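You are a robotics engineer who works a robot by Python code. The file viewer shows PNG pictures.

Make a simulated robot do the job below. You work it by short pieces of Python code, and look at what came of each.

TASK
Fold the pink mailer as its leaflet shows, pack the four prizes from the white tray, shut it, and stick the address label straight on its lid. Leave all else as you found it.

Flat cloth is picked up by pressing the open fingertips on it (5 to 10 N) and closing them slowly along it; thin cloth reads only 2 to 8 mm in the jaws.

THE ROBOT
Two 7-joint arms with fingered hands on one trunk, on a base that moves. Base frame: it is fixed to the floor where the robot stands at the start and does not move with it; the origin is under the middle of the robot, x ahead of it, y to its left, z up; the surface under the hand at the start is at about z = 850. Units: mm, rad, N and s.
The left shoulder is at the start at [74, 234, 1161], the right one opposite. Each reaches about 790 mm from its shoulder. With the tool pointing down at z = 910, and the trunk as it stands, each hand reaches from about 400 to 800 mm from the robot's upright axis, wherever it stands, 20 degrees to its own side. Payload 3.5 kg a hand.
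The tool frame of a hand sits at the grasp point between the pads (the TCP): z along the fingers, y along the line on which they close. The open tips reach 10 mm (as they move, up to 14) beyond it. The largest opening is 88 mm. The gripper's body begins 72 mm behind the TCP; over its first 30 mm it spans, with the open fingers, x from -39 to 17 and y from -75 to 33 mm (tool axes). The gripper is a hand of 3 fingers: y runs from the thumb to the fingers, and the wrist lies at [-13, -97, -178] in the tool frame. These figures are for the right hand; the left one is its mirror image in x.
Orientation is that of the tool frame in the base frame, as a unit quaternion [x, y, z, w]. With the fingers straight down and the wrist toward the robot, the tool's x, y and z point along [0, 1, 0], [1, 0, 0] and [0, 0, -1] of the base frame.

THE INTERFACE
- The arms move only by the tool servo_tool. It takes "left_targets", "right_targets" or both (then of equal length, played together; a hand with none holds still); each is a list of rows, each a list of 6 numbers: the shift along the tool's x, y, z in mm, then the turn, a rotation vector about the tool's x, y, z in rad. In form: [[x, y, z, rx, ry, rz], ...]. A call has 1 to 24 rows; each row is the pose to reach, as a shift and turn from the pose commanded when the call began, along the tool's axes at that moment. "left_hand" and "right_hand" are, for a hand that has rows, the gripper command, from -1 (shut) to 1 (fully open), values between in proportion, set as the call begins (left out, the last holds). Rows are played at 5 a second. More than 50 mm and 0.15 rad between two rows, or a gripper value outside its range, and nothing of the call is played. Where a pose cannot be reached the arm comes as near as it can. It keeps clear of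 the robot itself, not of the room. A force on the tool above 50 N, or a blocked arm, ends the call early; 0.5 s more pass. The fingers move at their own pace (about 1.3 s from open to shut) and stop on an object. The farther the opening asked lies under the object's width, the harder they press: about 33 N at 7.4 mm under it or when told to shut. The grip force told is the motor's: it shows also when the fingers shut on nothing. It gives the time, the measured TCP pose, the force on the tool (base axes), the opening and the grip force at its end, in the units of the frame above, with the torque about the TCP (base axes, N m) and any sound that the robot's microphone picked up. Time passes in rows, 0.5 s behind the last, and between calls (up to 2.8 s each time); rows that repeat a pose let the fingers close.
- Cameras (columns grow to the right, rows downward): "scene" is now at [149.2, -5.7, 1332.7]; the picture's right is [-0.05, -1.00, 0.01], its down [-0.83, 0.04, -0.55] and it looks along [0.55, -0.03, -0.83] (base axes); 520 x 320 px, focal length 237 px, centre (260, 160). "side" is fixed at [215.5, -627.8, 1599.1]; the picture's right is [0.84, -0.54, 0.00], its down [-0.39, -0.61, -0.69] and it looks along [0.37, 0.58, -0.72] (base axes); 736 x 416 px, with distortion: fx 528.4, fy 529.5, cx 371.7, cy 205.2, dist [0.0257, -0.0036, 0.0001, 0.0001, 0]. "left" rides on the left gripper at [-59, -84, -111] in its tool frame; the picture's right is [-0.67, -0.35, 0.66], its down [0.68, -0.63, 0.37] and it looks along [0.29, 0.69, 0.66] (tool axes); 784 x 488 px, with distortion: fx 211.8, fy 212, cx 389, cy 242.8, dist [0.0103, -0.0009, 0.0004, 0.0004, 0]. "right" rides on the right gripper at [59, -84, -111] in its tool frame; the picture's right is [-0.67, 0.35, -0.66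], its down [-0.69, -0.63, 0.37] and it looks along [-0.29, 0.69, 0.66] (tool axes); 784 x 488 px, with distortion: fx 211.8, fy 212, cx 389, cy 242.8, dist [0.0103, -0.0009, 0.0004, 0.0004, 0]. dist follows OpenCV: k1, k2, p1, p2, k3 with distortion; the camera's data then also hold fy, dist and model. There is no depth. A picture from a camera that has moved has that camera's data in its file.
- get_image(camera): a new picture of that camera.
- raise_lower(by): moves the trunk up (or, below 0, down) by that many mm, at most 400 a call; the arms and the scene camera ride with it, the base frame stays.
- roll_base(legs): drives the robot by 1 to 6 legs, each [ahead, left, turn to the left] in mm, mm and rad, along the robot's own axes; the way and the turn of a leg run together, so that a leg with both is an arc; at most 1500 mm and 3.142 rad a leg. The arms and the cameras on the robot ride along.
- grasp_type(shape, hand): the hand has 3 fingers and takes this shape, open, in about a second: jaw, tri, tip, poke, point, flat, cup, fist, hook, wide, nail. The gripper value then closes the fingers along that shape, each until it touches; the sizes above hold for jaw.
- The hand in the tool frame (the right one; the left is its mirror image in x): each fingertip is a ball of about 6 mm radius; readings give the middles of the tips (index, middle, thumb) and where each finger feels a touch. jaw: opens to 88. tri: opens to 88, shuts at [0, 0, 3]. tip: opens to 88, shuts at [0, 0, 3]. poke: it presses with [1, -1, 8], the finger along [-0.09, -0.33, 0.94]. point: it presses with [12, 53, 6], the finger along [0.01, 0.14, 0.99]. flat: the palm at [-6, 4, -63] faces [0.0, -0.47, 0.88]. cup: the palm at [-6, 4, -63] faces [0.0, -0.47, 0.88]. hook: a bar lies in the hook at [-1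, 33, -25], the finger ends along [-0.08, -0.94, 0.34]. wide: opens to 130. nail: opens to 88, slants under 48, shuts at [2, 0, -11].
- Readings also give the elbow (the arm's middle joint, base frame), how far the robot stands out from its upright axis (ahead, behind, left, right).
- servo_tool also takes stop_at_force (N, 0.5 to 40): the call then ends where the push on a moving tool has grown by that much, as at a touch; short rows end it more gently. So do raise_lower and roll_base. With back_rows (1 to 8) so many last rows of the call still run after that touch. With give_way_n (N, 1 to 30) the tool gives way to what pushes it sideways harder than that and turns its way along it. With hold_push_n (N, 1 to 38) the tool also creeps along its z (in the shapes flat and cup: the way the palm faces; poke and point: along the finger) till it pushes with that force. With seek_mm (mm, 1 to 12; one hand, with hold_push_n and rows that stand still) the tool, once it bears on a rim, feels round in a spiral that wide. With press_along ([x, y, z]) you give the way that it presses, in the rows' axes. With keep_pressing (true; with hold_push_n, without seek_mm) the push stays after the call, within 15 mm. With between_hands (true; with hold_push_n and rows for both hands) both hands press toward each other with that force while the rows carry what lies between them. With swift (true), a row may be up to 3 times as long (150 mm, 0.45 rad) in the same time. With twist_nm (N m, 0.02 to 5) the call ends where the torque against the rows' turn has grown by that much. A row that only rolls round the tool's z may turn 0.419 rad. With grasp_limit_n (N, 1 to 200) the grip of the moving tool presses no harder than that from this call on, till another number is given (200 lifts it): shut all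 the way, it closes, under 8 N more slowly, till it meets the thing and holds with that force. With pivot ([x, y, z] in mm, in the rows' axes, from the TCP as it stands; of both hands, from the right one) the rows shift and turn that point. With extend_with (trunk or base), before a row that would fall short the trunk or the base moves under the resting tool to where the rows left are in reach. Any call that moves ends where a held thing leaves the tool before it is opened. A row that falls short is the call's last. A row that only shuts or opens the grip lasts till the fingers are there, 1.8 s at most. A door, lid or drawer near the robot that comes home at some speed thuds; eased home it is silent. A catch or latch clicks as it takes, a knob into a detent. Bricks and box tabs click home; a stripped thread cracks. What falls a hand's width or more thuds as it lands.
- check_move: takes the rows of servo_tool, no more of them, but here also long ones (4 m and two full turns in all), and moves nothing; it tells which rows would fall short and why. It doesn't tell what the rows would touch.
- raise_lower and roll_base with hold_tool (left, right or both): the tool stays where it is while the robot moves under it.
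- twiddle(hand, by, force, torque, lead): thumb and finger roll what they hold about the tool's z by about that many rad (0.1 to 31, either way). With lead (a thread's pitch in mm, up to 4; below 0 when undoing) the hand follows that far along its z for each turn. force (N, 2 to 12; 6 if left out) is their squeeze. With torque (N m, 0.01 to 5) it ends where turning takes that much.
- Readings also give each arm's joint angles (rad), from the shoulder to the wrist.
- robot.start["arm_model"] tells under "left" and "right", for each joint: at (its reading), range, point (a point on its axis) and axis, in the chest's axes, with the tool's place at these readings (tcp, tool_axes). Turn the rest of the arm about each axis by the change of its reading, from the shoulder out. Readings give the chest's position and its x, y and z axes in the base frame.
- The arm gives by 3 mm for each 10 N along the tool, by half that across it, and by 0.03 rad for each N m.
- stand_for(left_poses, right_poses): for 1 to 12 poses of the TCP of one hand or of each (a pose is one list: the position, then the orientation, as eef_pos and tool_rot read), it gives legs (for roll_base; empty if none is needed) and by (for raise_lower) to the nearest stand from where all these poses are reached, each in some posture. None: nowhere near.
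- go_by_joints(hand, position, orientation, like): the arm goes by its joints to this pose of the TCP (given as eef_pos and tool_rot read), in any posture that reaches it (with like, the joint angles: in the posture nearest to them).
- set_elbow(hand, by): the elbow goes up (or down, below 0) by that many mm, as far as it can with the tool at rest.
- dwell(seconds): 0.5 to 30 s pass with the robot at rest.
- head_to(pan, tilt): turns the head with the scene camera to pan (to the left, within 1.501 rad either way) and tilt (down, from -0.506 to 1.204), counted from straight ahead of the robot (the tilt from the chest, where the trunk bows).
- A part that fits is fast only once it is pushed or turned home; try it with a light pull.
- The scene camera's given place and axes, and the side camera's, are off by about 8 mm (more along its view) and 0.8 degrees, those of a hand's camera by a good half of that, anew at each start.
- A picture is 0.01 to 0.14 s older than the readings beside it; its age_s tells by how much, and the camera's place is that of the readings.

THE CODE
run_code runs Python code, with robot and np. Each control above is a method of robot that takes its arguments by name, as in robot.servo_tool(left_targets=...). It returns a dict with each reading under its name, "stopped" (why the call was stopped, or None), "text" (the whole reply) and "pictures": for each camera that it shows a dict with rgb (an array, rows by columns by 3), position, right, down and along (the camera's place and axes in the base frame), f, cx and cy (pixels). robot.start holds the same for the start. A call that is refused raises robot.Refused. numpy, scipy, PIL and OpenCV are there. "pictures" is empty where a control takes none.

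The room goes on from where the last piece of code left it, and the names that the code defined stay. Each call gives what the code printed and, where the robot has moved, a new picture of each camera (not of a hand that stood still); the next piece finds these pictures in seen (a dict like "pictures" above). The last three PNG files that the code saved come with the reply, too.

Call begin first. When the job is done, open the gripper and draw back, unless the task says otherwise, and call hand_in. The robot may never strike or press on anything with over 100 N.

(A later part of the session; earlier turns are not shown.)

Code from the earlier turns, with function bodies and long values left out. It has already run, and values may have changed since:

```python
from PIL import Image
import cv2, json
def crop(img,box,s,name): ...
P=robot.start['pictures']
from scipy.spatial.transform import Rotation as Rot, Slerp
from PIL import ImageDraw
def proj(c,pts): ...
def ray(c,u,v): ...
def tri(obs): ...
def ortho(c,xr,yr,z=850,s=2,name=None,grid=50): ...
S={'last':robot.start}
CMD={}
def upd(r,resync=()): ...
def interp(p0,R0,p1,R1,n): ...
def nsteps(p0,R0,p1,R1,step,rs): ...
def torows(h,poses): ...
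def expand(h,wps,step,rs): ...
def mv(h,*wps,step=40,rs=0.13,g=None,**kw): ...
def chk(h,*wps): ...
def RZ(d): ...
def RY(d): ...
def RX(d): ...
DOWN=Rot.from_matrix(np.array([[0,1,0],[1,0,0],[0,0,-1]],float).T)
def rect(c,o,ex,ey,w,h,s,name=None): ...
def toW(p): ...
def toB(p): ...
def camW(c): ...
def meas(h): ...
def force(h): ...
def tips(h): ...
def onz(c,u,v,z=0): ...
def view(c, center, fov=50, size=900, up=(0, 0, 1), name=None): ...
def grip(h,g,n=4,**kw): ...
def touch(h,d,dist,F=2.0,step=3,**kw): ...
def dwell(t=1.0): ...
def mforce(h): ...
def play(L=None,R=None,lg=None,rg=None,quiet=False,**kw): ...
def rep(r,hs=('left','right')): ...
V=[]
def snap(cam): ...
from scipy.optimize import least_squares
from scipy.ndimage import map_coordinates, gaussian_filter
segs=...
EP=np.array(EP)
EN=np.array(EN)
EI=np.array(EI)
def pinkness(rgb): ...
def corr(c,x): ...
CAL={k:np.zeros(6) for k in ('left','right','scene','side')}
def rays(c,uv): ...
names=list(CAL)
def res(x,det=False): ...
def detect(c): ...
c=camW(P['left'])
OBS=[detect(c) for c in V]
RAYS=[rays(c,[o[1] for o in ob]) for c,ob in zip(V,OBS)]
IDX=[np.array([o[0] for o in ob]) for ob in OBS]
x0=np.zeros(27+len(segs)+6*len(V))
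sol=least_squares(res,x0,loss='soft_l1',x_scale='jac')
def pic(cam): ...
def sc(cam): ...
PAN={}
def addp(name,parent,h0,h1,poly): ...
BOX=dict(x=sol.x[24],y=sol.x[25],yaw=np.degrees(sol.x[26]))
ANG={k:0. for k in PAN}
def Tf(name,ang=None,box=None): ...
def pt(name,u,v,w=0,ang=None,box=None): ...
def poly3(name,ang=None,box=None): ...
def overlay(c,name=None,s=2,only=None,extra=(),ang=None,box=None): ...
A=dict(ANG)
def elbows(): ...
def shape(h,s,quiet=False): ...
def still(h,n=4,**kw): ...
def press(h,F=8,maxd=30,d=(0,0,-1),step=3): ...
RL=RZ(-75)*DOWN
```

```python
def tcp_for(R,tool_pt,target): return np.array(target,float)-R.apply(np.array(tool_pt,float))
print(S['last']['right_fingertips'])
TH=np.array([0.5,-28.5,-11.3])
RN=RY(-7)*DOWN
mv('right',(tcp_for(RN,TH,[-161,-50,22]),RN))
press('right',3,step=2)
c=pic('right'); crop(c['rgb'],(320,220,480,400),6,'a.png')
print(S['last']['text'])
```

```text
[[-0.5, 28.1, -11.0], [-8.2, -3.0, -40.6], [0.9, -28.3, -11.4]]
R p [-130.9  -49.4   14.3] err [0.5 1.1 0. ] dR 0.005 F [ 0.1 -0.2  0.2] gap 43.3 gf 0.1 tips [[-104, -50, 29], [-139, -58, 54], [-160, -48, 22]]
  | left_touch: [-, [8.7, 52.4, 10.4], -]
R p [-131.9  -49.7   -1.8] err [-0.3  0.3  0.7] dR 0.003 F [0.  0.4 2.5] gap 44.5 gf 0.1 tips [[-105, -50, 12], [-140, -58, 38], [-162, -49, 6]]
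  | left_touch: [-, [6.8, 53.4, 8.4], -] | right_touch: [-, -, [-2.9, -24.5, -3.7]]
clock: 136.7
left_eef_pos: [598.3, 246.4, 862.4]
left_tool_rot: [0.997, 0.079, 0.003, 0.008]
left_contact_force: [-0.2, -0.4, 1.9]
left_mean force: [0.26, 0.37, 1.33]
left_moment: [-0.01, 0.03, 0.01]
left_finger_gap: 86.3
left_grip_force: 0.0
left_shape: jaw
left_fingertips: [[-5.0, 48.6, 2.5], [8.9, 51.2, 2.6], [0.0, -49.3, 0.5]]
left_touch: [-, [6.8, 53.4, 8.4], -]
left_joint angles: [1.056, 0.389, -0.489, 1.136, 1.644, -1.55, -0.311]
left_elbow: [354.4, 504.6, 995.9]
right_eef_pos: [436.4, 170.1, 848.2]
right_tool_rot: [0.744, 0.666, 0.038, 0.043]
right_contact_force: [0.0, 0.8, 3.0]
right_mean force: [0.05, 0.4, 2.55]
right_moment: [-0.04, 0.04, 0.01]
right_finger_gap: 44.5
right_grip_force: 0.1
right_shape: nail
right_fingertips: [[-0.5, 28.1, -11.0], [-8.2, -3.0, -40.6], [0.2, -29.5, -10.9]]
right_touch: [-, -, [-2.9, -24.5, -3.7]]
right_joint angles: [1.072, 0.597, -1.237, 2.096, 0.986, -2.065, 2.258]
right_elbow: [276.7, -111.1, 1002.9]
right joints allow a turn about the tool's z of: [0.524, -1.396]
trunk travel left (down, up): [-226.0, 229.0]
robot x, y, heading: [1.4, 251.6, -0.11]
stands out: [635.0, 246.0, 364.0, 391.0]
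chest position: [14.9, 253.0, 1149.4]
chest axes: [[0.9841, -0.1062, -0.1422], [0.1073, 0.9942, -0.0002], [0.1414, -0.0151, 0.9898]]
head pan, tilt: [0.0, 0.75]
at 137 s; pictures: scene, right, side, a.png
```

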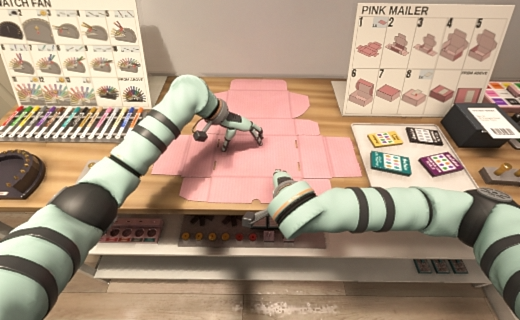

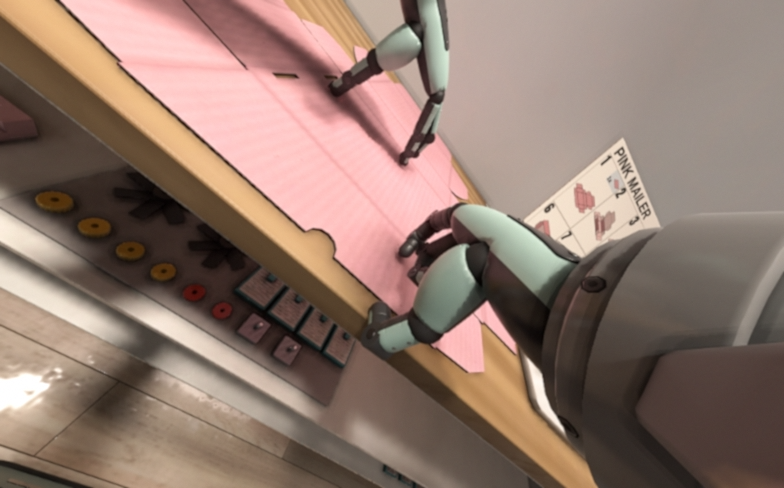

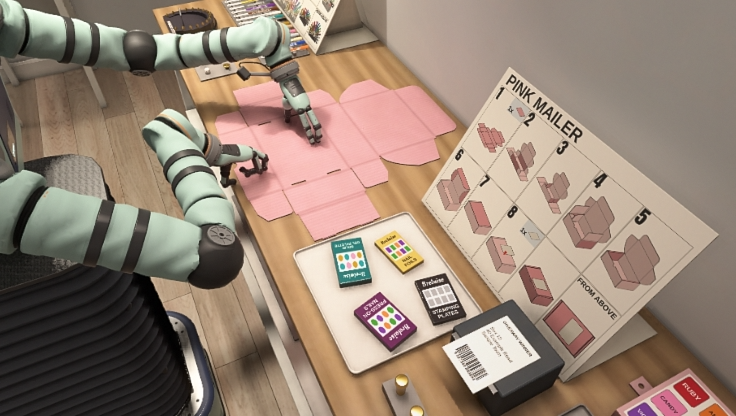

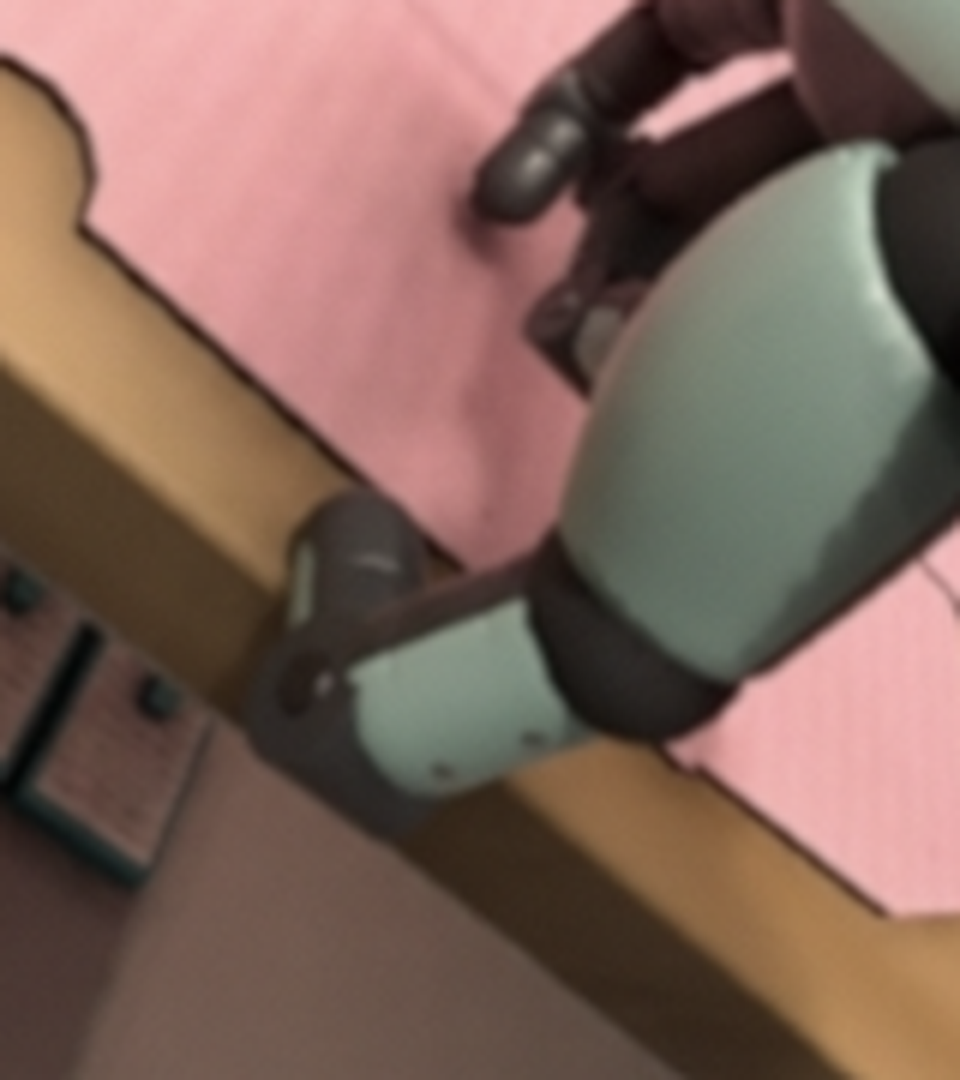

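```python
def keep(h,F=8,n=8,**kw):
    return still(h,n,hold_push_n=F,keep_pressing=True,**kw)
keep('left',9)
p,R=CMD['right']
ims=[]
for d in (5,8,11,14):
    q=p+np.array([d,0,0])
    r=upd(robot.servo_tool(right_targets=torows('right',expand('right',[(q,R)],1.5,.1)+[(q,R)]*3))); CMD['right']=(q,R)
    rep(r,['right']); print('   left F',mforce('left'))
    c=pic('right'); ims.append(np.array(Image.fromarray(c['rgb']).crop((290,220,440,390)).resize((600,680),Image.LANCZOS)))
Image.fromarray(np.vstack([np.hstack(ims[:2]),np.hstack(ims[2:])])).save('a.png')
```

```text
L p [20.6 43.3 10.6] err [-0.4 -1.5  3.1] dR 0.030 F [-0.6  0.8  7.8] gap 86.3 gf 0.1 tips [[29, -5, 9], [43, -2, 9], [6, 92, 8]]
  | left_still pressing with: 9 | left_touch: [-, [7.7, 54.0, 9.4], [0.6, -51.1, 7.1]] | right_touch: [-, -, [-2.6, -25.3, -3.9]]
R p [-126.9  -50.1   -1.6] err [-0.2 -0.2  0.9] dR 0.004 F [-0.1  0.3  0.6] gap 44.2 gf 0.1 tips [[-100, -51, 13], [-135, -58, 38], [-157, -50, 6]]
  | left_still pressing with: 9 | left_touch: [-, [7.0, 51.9, 8.3], [-2.1, -51.1, 7.2]] | right_touch: [-, -, [-3.3, -25.0, -4.1]]
   left F [-0.8  0.4  9.1]
R p [-124.   -49.7   -1.5] err [-0.3  0.3  1. ] dR 0.000 F [-2.3  0.4  1.4] gap 44.2 gf 0.1 tips [[-97, -50, 13], [-132, -58, 38], [-155, -50, 7]]
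  | left_still pressing with: 9 | left_touch: [-, [7.2, 53.6, 9.0], [-2.9, -50.3, 8.0]] | right_touch: [-, -, [0.3, -24.9, -7.2]]
   left F [-0.6  0.5  9.4]
R p [-121.   -49.9    0. ] err [-0.3  0.1  2.5] dR 0.000 F [-5.5 -0.8  2.1] gap 44.3 gf 0.1 tips [[-94, -50, 14], [-129, -58, 40], [-151, -50, 8]]
  | left_still pressing with: 9 | left_touch: [-, [7.2, 51.7, 10.0], [-3.0, -51.2, 7.0]] | right_touch: [-, -, [-1.9, -24.6, -5.4]]
   left F [1.3 0.5 9. ]
R p [-120.1  -50.1    0.3] err [-2.5 -0.1  2.8] dR 0.003 F [-6.6 -1.2  3.7] gap 44.3 gf 0.0 tips [[-93, -51, 14], [-128, -58, 40], [-151, -50, 8]]
  | left_still pressing with: 9 | left_touch: [-, [7.1, 52.4, 9.2], [-3.0, -50.5, 7.3]] | right_touch: [-, -, [-1.5, -25.4, -5.2]]
   left F [2.6 0.6 8.3]
at 145 s; pictures: scene, right, left, side, a.png
```

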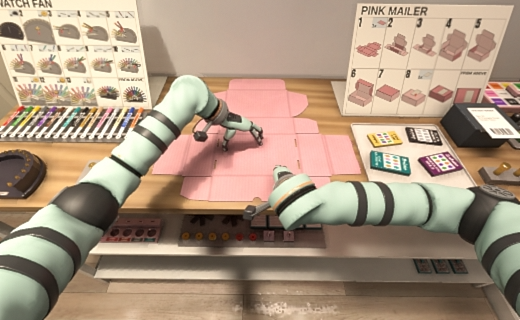

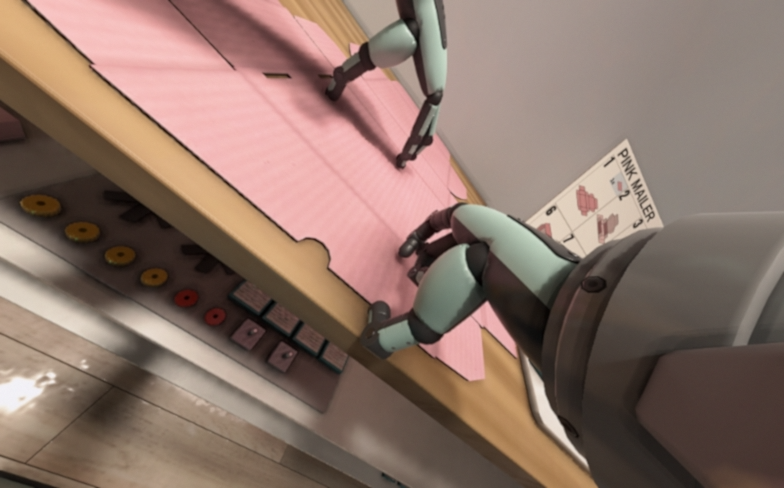

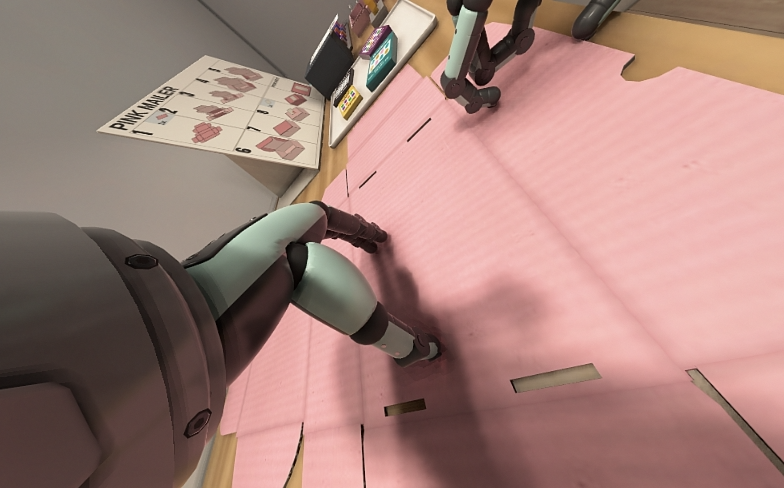

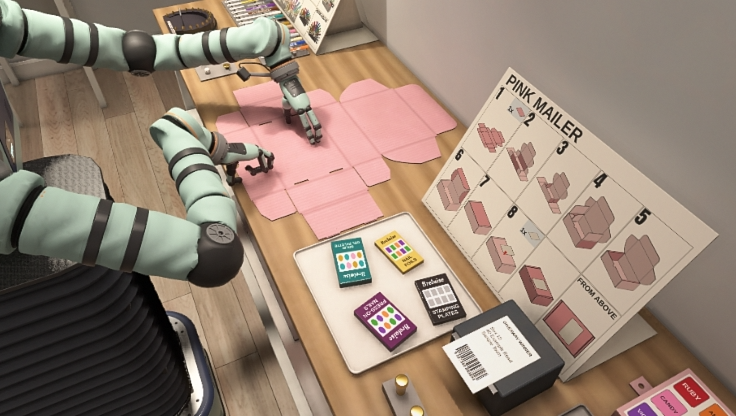

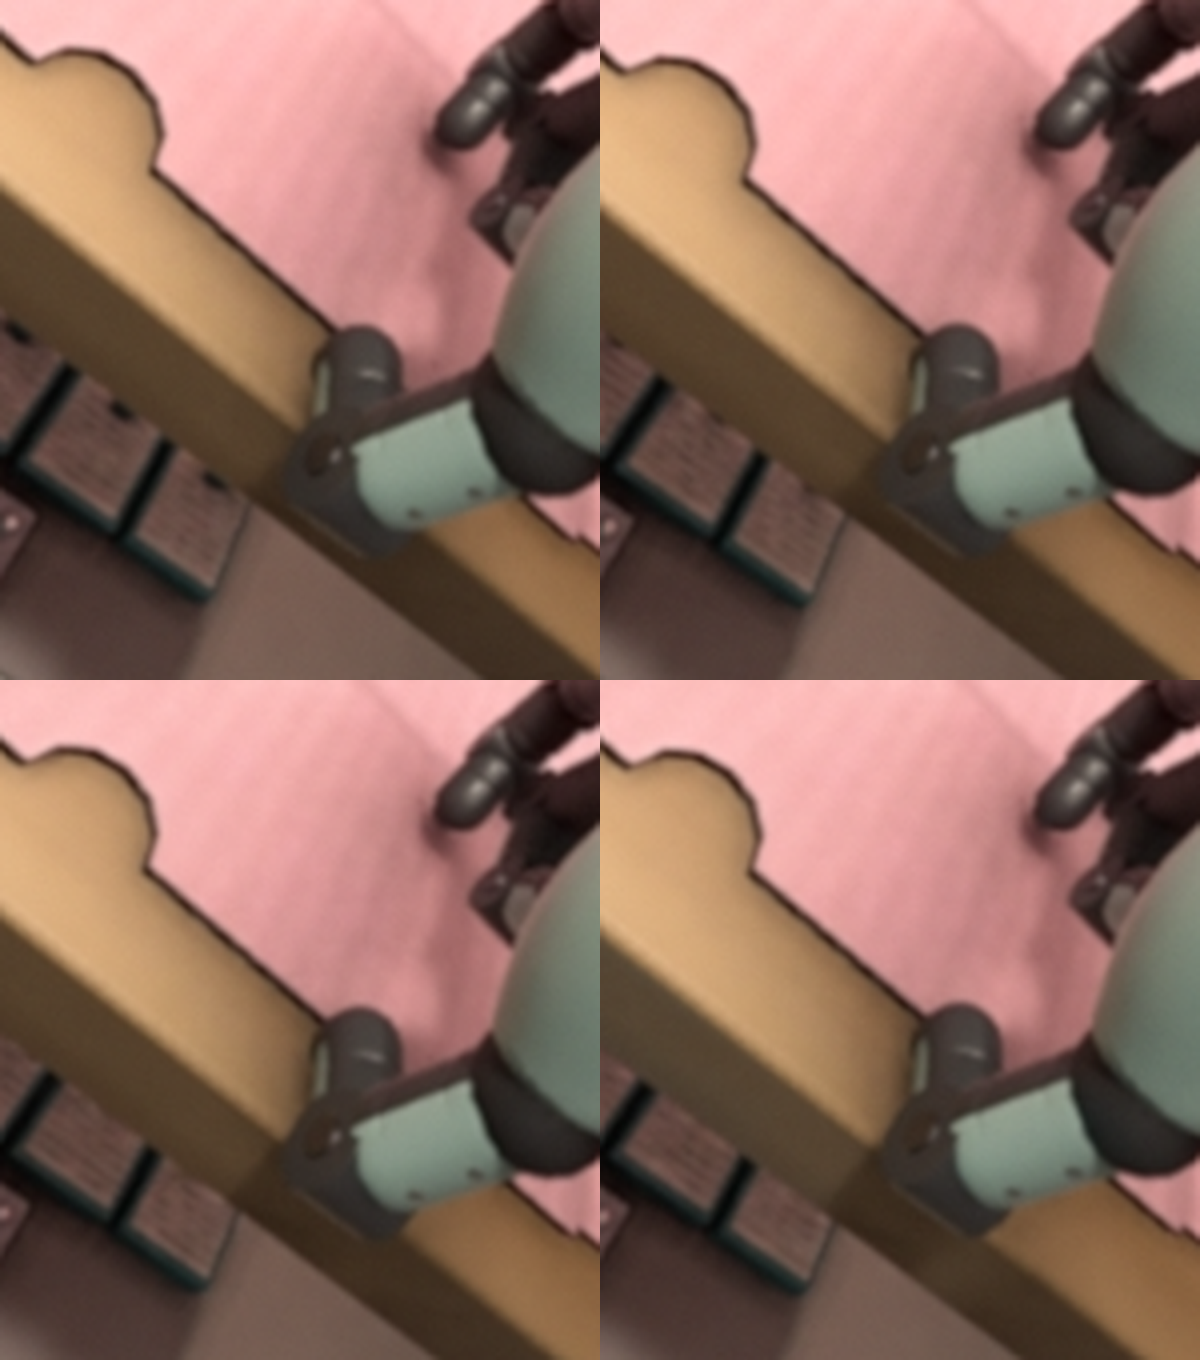

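```python
p,R=CMD['right']
ims=[]
for d in ([-1,0,7],[0,0,16]):
    q=p+np.array(d)
    r=upd(robot.servo_tool(right_targets=torows('right',expand('right',[(q,R)],2,.1)+[(q,R)]*3))); CMD['right']=(q,R)
    rep(r,['right']); print('   left F',mforce('left'))
    c=pic('left'); ims.append(np.array(Image.fromarray(c['rgb']).crop((420,0,784,150)).resize((1456,600),Image.LANCZOS)))
Image.fromarray(np.vstack(ims)).save('a.png')
```

```text
R p [-119.5  -49.8    4.8] err [-0.8  0.2  0.3] dR 0.005 F [-0.6  0.1 -0.6] gap 44.3 gf 0.1 tips [[-93, -50, 19], [-127, -58, 45], [-148, -50, 14]]
  | left_still pressing with: 9 | left_touch: [-, [7.5, 52.1, 8.4], [-3.6, -50.7, 6.5]]
   left F [0.6 0.9 9.7]
R p [-116.5  -49.    14.1] err [1.1 1.  0.6] dR 0.005 F [-0.2  0.   0.2] gap 44.3 gf 0.1 tips [[-90, -49, 28], [-124, -57, 54], [-145, -49, 23]]
  | left_still pressing with: 9 | left_touch: [-, [6.8, 53.7, 9.7], [-4.2, -51.2, 7.1]]
   left F [-0.1  0.9 10.1]
at 151 s; pictures: scene, right, side, a.png
```

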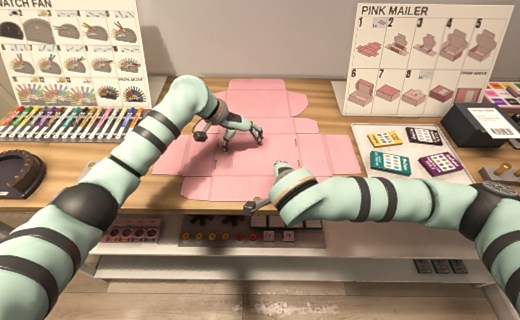

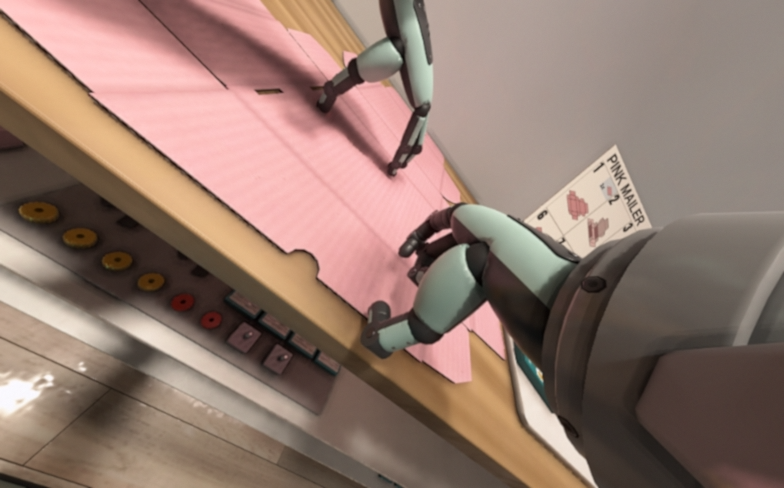

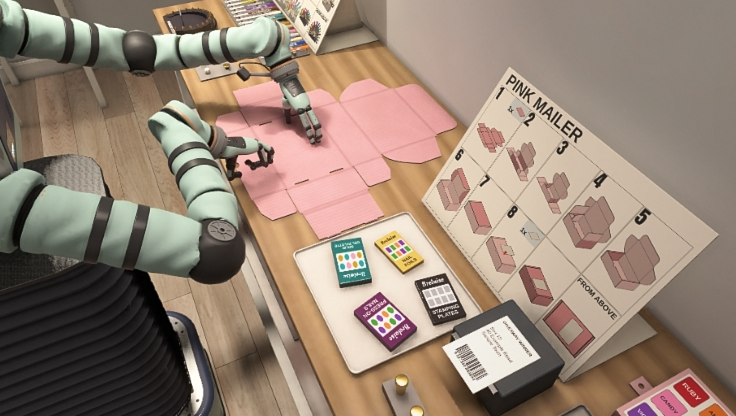

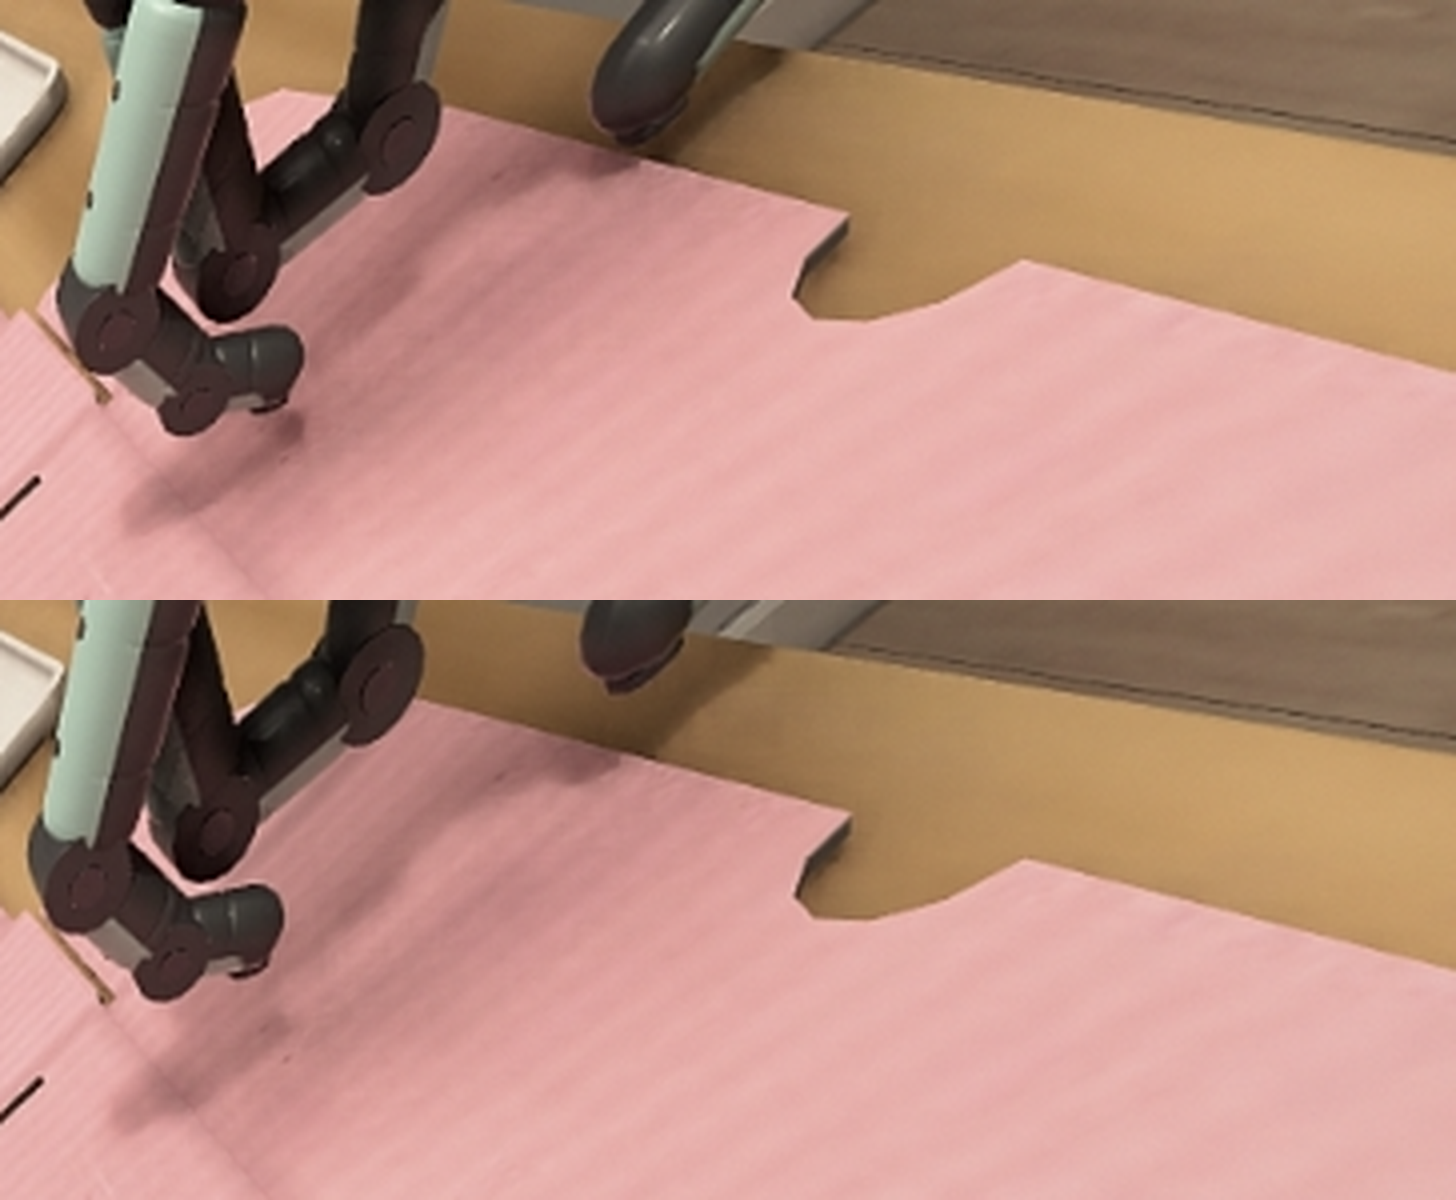

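```python
c=pic('right'); ortho(c,(-190,100),(-130,200),z=1.5,s=3,name='b.png',grid=25)
RN=RY(-3)*DOWN
mv('right',(tcp_for(RN,TH,[-160,-40,20]),RN))
press('right',3,step=2)
ims=[]
for k in range(5):
    p,R=CMD['right']
    r=play(R=expand('right',[(p+[2.5,0,0],R)],1.0,.1)+[(p+[2.5,0,0],R)]*3,hold_push_n=4)
    print('   left F',mforce('left'))
    c=pic('left'); ims.append(np.array(Image.fromarray(c['rgb']).crop((520,0,680,70)).resize((800,350),Image.LANCZOS)))
    if mforce('right')[0]<-4.5: break
while len(ims)<6: ims.append(ims[-1]*0)
Image.fromarray(np.hstack([np.vstack(ims[:3]),np.vstack(ims[3:])])).save('a.png')
```

```text
R p [-132.3  -39.5   10.9] err [-1.3  1.   0.7] dR 0.004 F [-0.3  0.2 -0.3] gap 44.3 gf 0.1 tips [[-105, -40, 23], [-138, -48, 51], [-160, -39, 21]]
  | left_still pressing with: 9 | left_touch: [-, [7.2, 53.1, 8.7], [-3.5, -50.9, 6.7]]
R p [-130.9  -39.5   -2.1] err [-0.2 -0.   0.5] dR 0.003 F [ 0.1 -0.2  2.3] gap 44.1 gf 0.0 tips [[-103, -40, 10], [-136, -48, 38], [-159, -39, 8]]
  | left_still pressing with: 9 | left_touch: [-, [6.7, 52.3, 10.1], [-2.4, -48.9, 7.9]] | right_touch: [[2.6, 26.3, -3.7], -, -]
R p [-129.   -39.8   -1.8] err [-0.9 -0.3  0.8] dR 0.003 F [-1.3 -0.4  3.2] gap 43.7 gf 0.0 tips [[-103, -39, 11], [-134, -48, 39], [-158, -40, 8]]
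  | left_still pressing with: 9 | left_touch: [-, [7.2, 53.4, 9.3], [-3.0, -50.8, 7.3]] | right_touch: [[3.3, 25.2, -3.8], -, [-3.8, -24.8, -3.7]]
   left F [ 0.5 -0.2  8.1]
R p [-125.7  -38.8   -3.1] err [ 0.8  1.  -1.3] dR 0.003 F [-1.4 -0.4  3.6] gap 43.9 gf 0.1 tips [[-98, -38, 9], [-131, -47, 37], [-155, -37, 5]]
  | left_still pressing with: 9 | left_touch: [-, [7.2, 53.0, 9.7], [-3.3, -51.4, 7.1]] | right_touch: [[2.7, 26.2, -3.5], -, -]
   left F [0.4 0.7 8.4]
R p [-124.3  -38.5   -1.9] err [-1.1  0.4  1.2] dR 0.000 F [-1.5  0.   3.3] gap 44.7 gf 0.0 tips [[-97, -37, 9], [-130, -47, 38], [-154, -37, 6]]
  | left_still pressing with: 9 | left_touch: [-, [7.3, 51.7, 8.8], [-2.9, -51.0, 7.7]] | right_touch: [[2.2, 27.3, -4.3], -, -]
   left F [0.8 0.2 8.3]
R p [-119.6  -39.9   -3.1] err [ 2.2 -1.4 -1.2] dR 0.002 F [-1.2  0.1  3.8] gap 43.3 gf 0.1 tips [[-93, -39, 9], [-125, -48, 37], [-149, -39, 5]]
  | left_still pressing with: 9 | left_touch: [-, [6.7, 53.0, 9.3], [-4.8, -49.8, 7.2]] | right_touch: [[3.0, 26.0, -4.0], -, [-0.7, -24.7, -5.0]]
   left F [0.1 0.5 8.7]
R p [-120.2  -39.1   -2.2] err [-3.1  0.7  0.9] dR 0.002 F [-2.7 -0.2  4. ] gap 43.2 gf 0.1 tips [[-93, -39, 9], [-126, -47, 38], [-149, -39, 6]]
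  | left_still pressing with: 9 | left_touch: [-, [6.7, 52.4, 9.0], [-4.1, -50.2, 8.0]] | right_touch: [[2.3, 26.0, -3.7], -, [-0.5, -24.8, -6.3]]
   left F [-0.2  0.4  9.1]
at 168 s; pictures: scene, right, side, b.png, a.png
```

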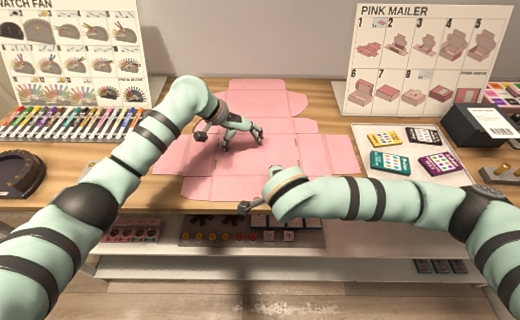

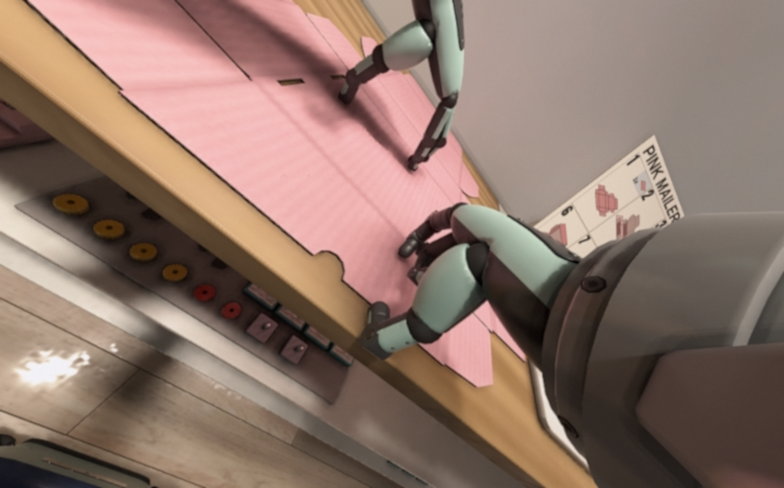

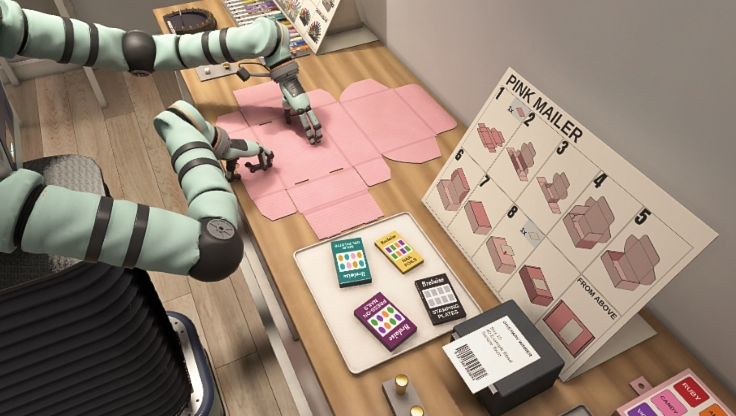

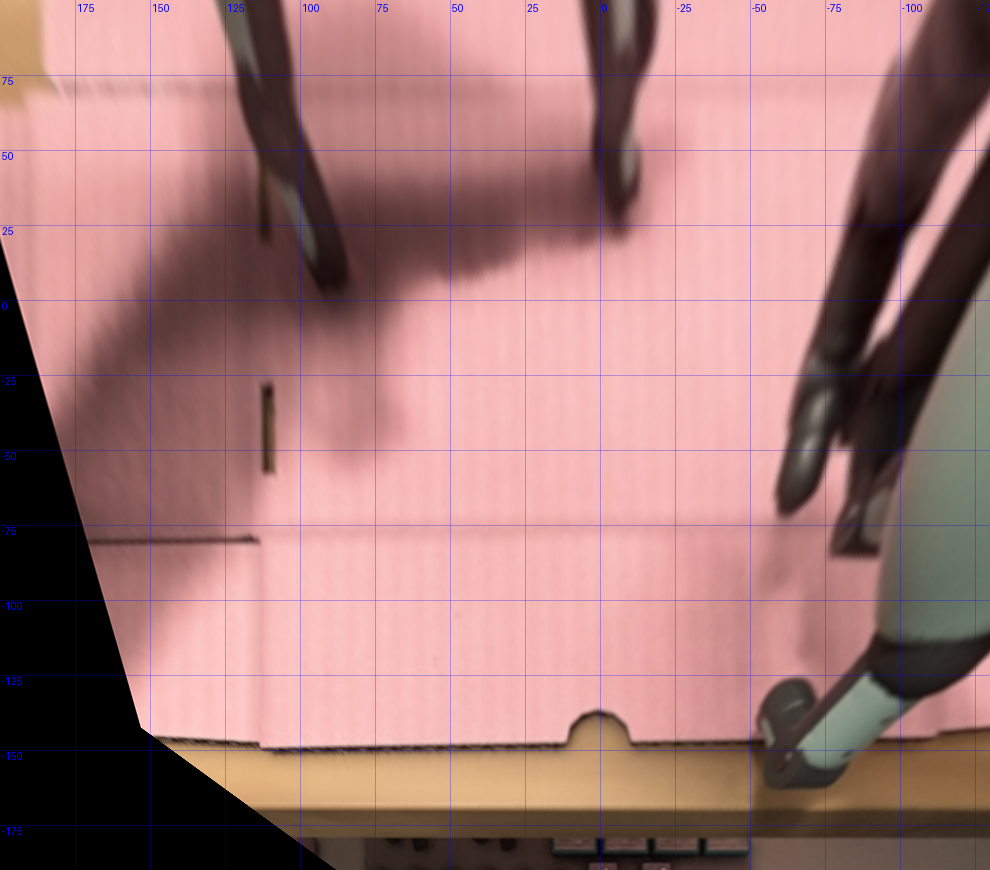

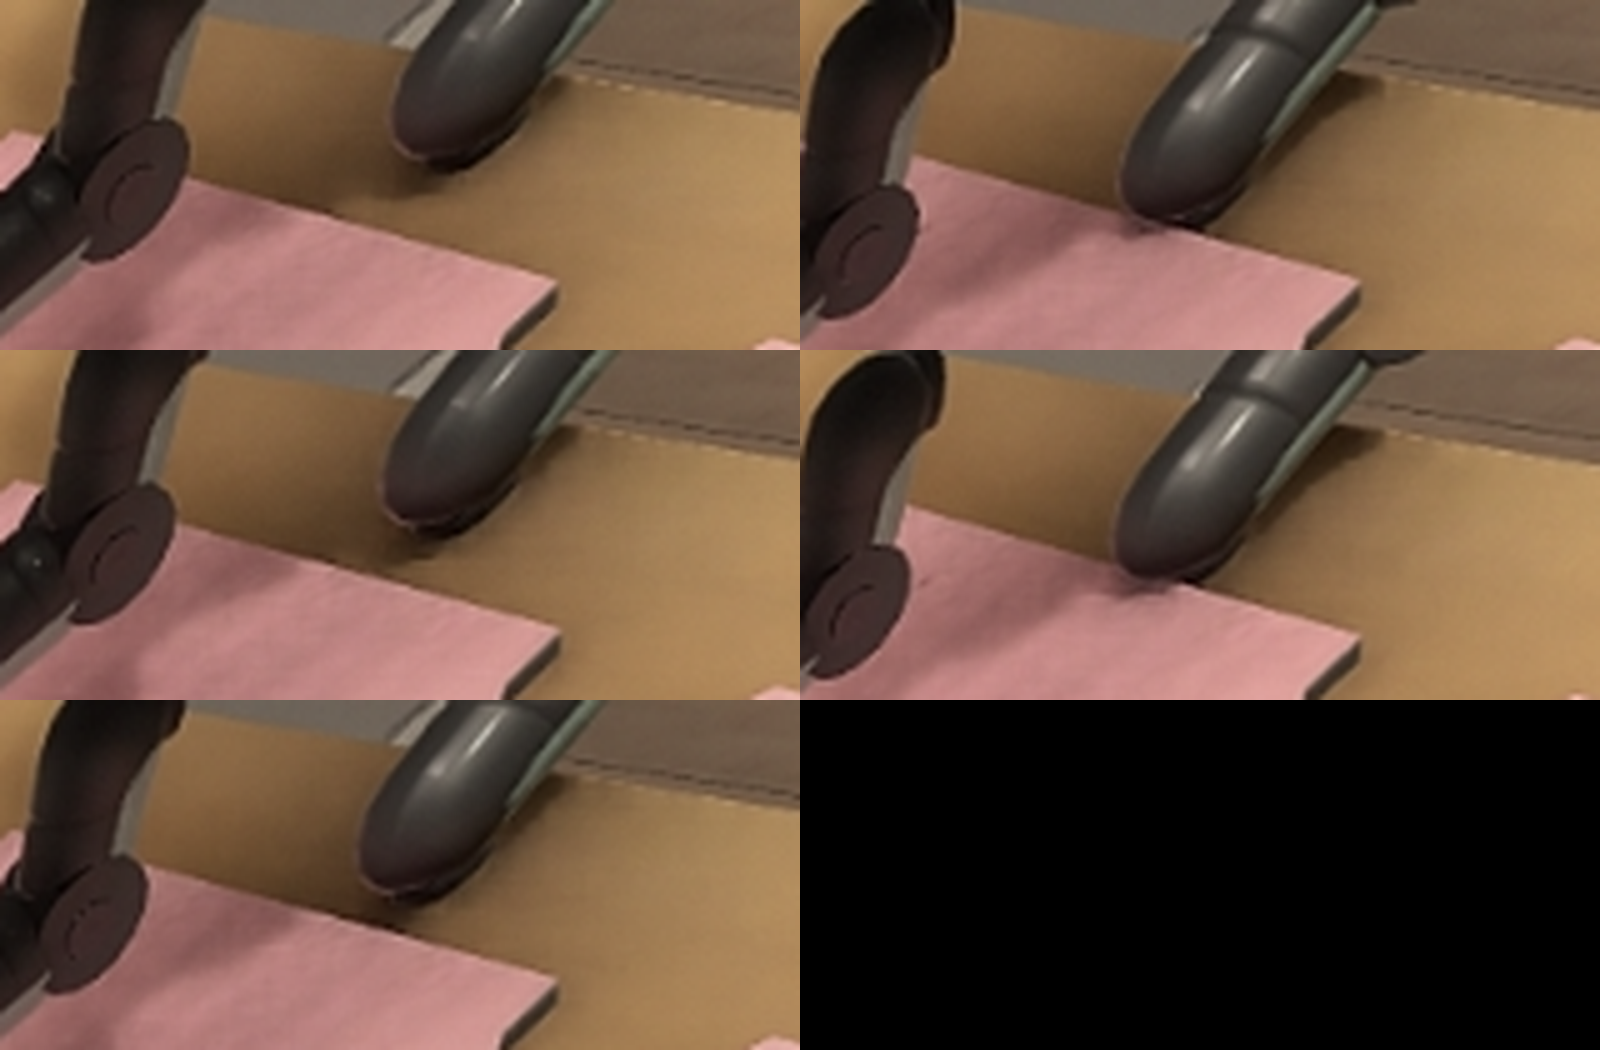

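```python
def arc(pose,c,axis,deg,n=None,turn=1.0,shift=(0,0,0)):
    p,R=pose; c=np.array(c,float); axis=np.array(axis,float)/np.linalg.norm(axis); n=n or max(1,int(abs(deg)/4))
    out=[]
    for t in np.arange(1,n+1)/n:
        Q=Rot.from_rotvec(axis*np.radians(deg*t)); Q2=Rot.from_rotvec(axis*np.radians(deg*t*turn))
        out.append((c+Q.apply(p-c)+np.array(shift)*min(1,3*t),Q2*R))
    return out
p,R=CMD['right']
ps=[(p+[1.5,0,1],R),(p+[2.5,0,2.5],R),(p+[3,0,4],R),(p+[3,0,6],R)]
r=play(R=ps+[ps[-1]]*3)
c=pic('left'); a=np.array(Image.fromarray(c['rgb']).crop((420,0,784,150)).resize((1456,600),Image.LANCZOS))
ps=[(p+[3.3,0,9],R),(p+[3.8,0,12],R),(p+[4.4,0,15],R)]
r=play(R=ps+[ps[-1]]*3)
c=pic('left'); b=np.array(Image.fromarray(c['rgb']).crop((420,0,784,150)).resize((1456,600),Image.LANCZOS))
Image.fromarray(np.vstack([a,b])).save('a.png')
```

```text
R p [-116.   -39.5    1. ] err [ 1.3 -0.3 -2.8] dR 0.002 F [-3.7 -0.5 -0.7] gap 43.6 gf 0.1 tips [[-89, -40, 13], [-121, -48, 41], [-145, -39, 10]]
  | left_still pressing with: 9 | left_touch: [-, [7.3, 51.8, 9.6], [-3.1, -50.0, 7.5]] | right_touch: [-, -, [-2.8, -25.5, -4.8]]
R p [-112.6  -40.2   11.8] err [ 3.3 -1.1 -1. ] dR 0.002 F [ 0.  -0.1  0.3] gap 43.5 gf 0.0 tips [[-85, -40, 23], [-118, -48, 52], [-141, -39, 22]]
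  | left_still pressing with: 9 | left_touch: [-, [6.8, 52.3, 9.0], [-4.2, -49.8, 7.1]]
at 173 s; pictures: scene, right, side, a.png
```

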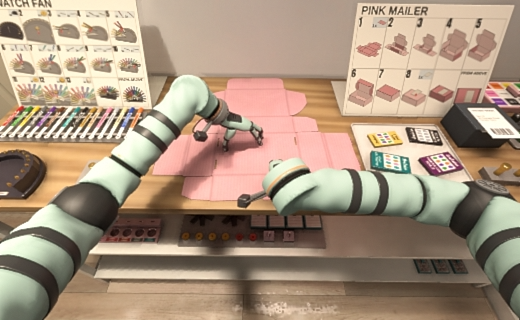

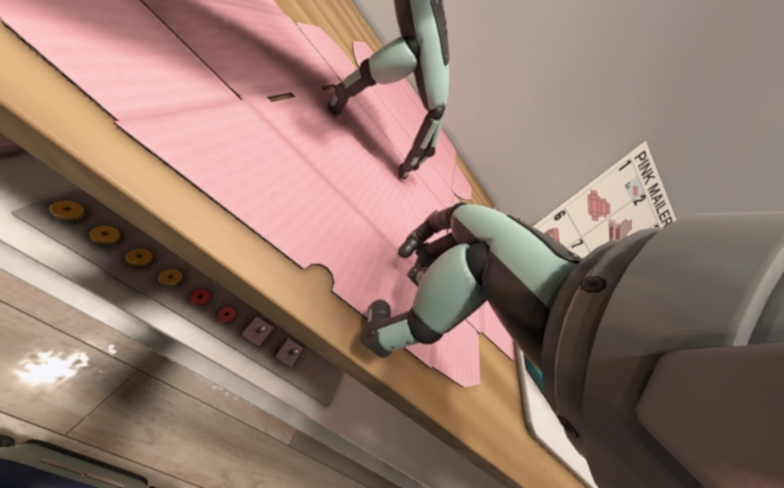

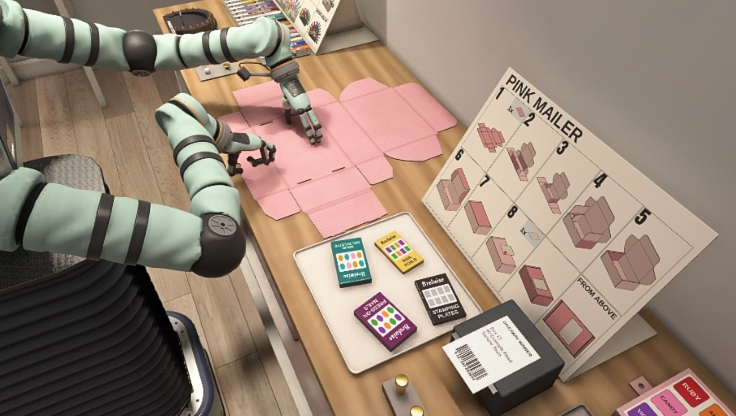

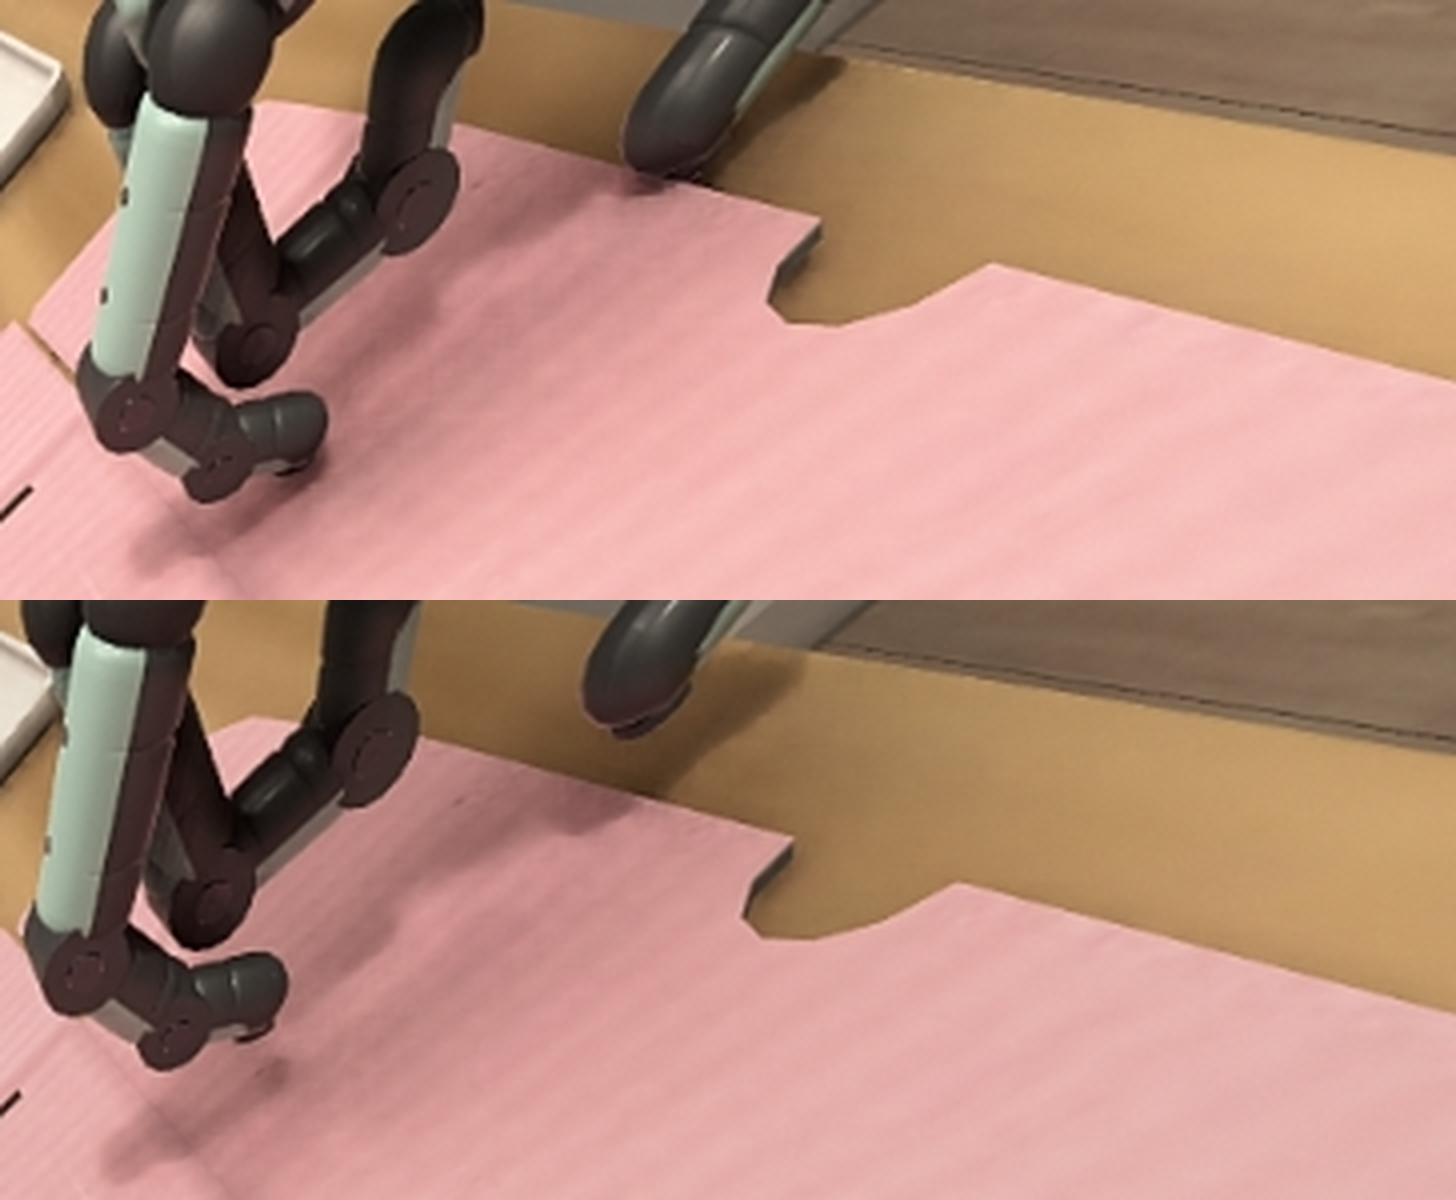

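```python
def fitflat(cams,panels=None,box=None,verbose=True):
    # fit box x,y,yaw from outline edges of panels that lie flat
    box=dict(BOX if box is None else box)
    global EP,EN
    EP0,EN0=EP.copy(),EN.copy(); sel=np.ones(len(EP),bool) if panels is None else np.isin(EI,panels)
    for it in range(3):
        a=np.radians(box['yaw']); M=np.array([[np.cos(a),-np.sin(a)],[np.sin(a),np.cos(a)]])
        EP=EP0@M.T+[box['x'],box['y']]; EN=EN0@M.T
        Q=[];I=[]
        for c in cams:
            for i,uv in detect(c):
                if sel[i]: Q.append(onz(c,*uv,1.5)[:2]);I.append(i)
        EP,EN=EP0,EN0; Q=np.array(Q);I=np.array(I)
        def f(x):
            q=(Q-x[:2])@np.array([[np.cos(x[2]),-np.sin(x[2])],[np.sin(x[2]),np.cos(x[2])]]); return ((q-EP[I])*EN[I]).sum(1)
        s=least_squares(f,[box['x'],box['y'],a],loss='cauchy'); box.update(x=s.x[0],y=s.x[1],yaw=np.degrees(s.x[2]))
    if verbose: print({k:round(float(v),1) for k,v in box.items()},len(I),np.median(abs(s.fun)).round(2))
    return box
mv('right',([-130,-150,110],DOWN))
BOX.update(fitflat([pic('scene'),pic('right')]))
p,R=CMD['left']
tgt=(p+[-52-BOX['x'],12-BOX['y'],0],RZ(-BOX['yaw'])*R)
r=play(L=expand('left',[tgt],4,.02)+[tgt]*2,hold_push_n=8,keep_pressing=True)
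BOX.update(x=-52,y=12,yaw=0); BOX.update(fitflat([pic('scene'),pic('right')]))
overlay(pic('scene'),'a.png',s=2.5)
```

```text
R p [-129.8 -150.9  109.1] err [ 0.2 -0.9 -0.9] dR 0.006 F [ 1.5  1.  -0.1] gap 43.5 gf 0.1 tips [[-102, -151, 119], [-133, -159, 150], [-158, -150, 121]]
  | left_still pressing with: 9 | left_touch: [-, [6.9, 53.0, 10.1], [-5.1, -50.9, 6.4]]
{'x': 3.6, 'y': 3.3, 'yaw': 2.1} 322 0.72
L p [-33.2  51.6  11.3] err [ 1.9 -0.4  0.7] dR 0.007 F [ 3.2 -0.4  7.6] gap 75.9 gf 0.0 tips [[-27, 3, 10], [-14, 6, 10], [-45, 97, 9]]
  | left_still pressing with: 8 | left_touch: [-, [7.4, 50.9, 9.4], [-4.2, -50.6, 7.3]]
{'x': -37.3, 'y': 2.2, 'yaw': 2.3} 39 3.24
at 185 s; pictures: scene, right, left, side, a.png
```

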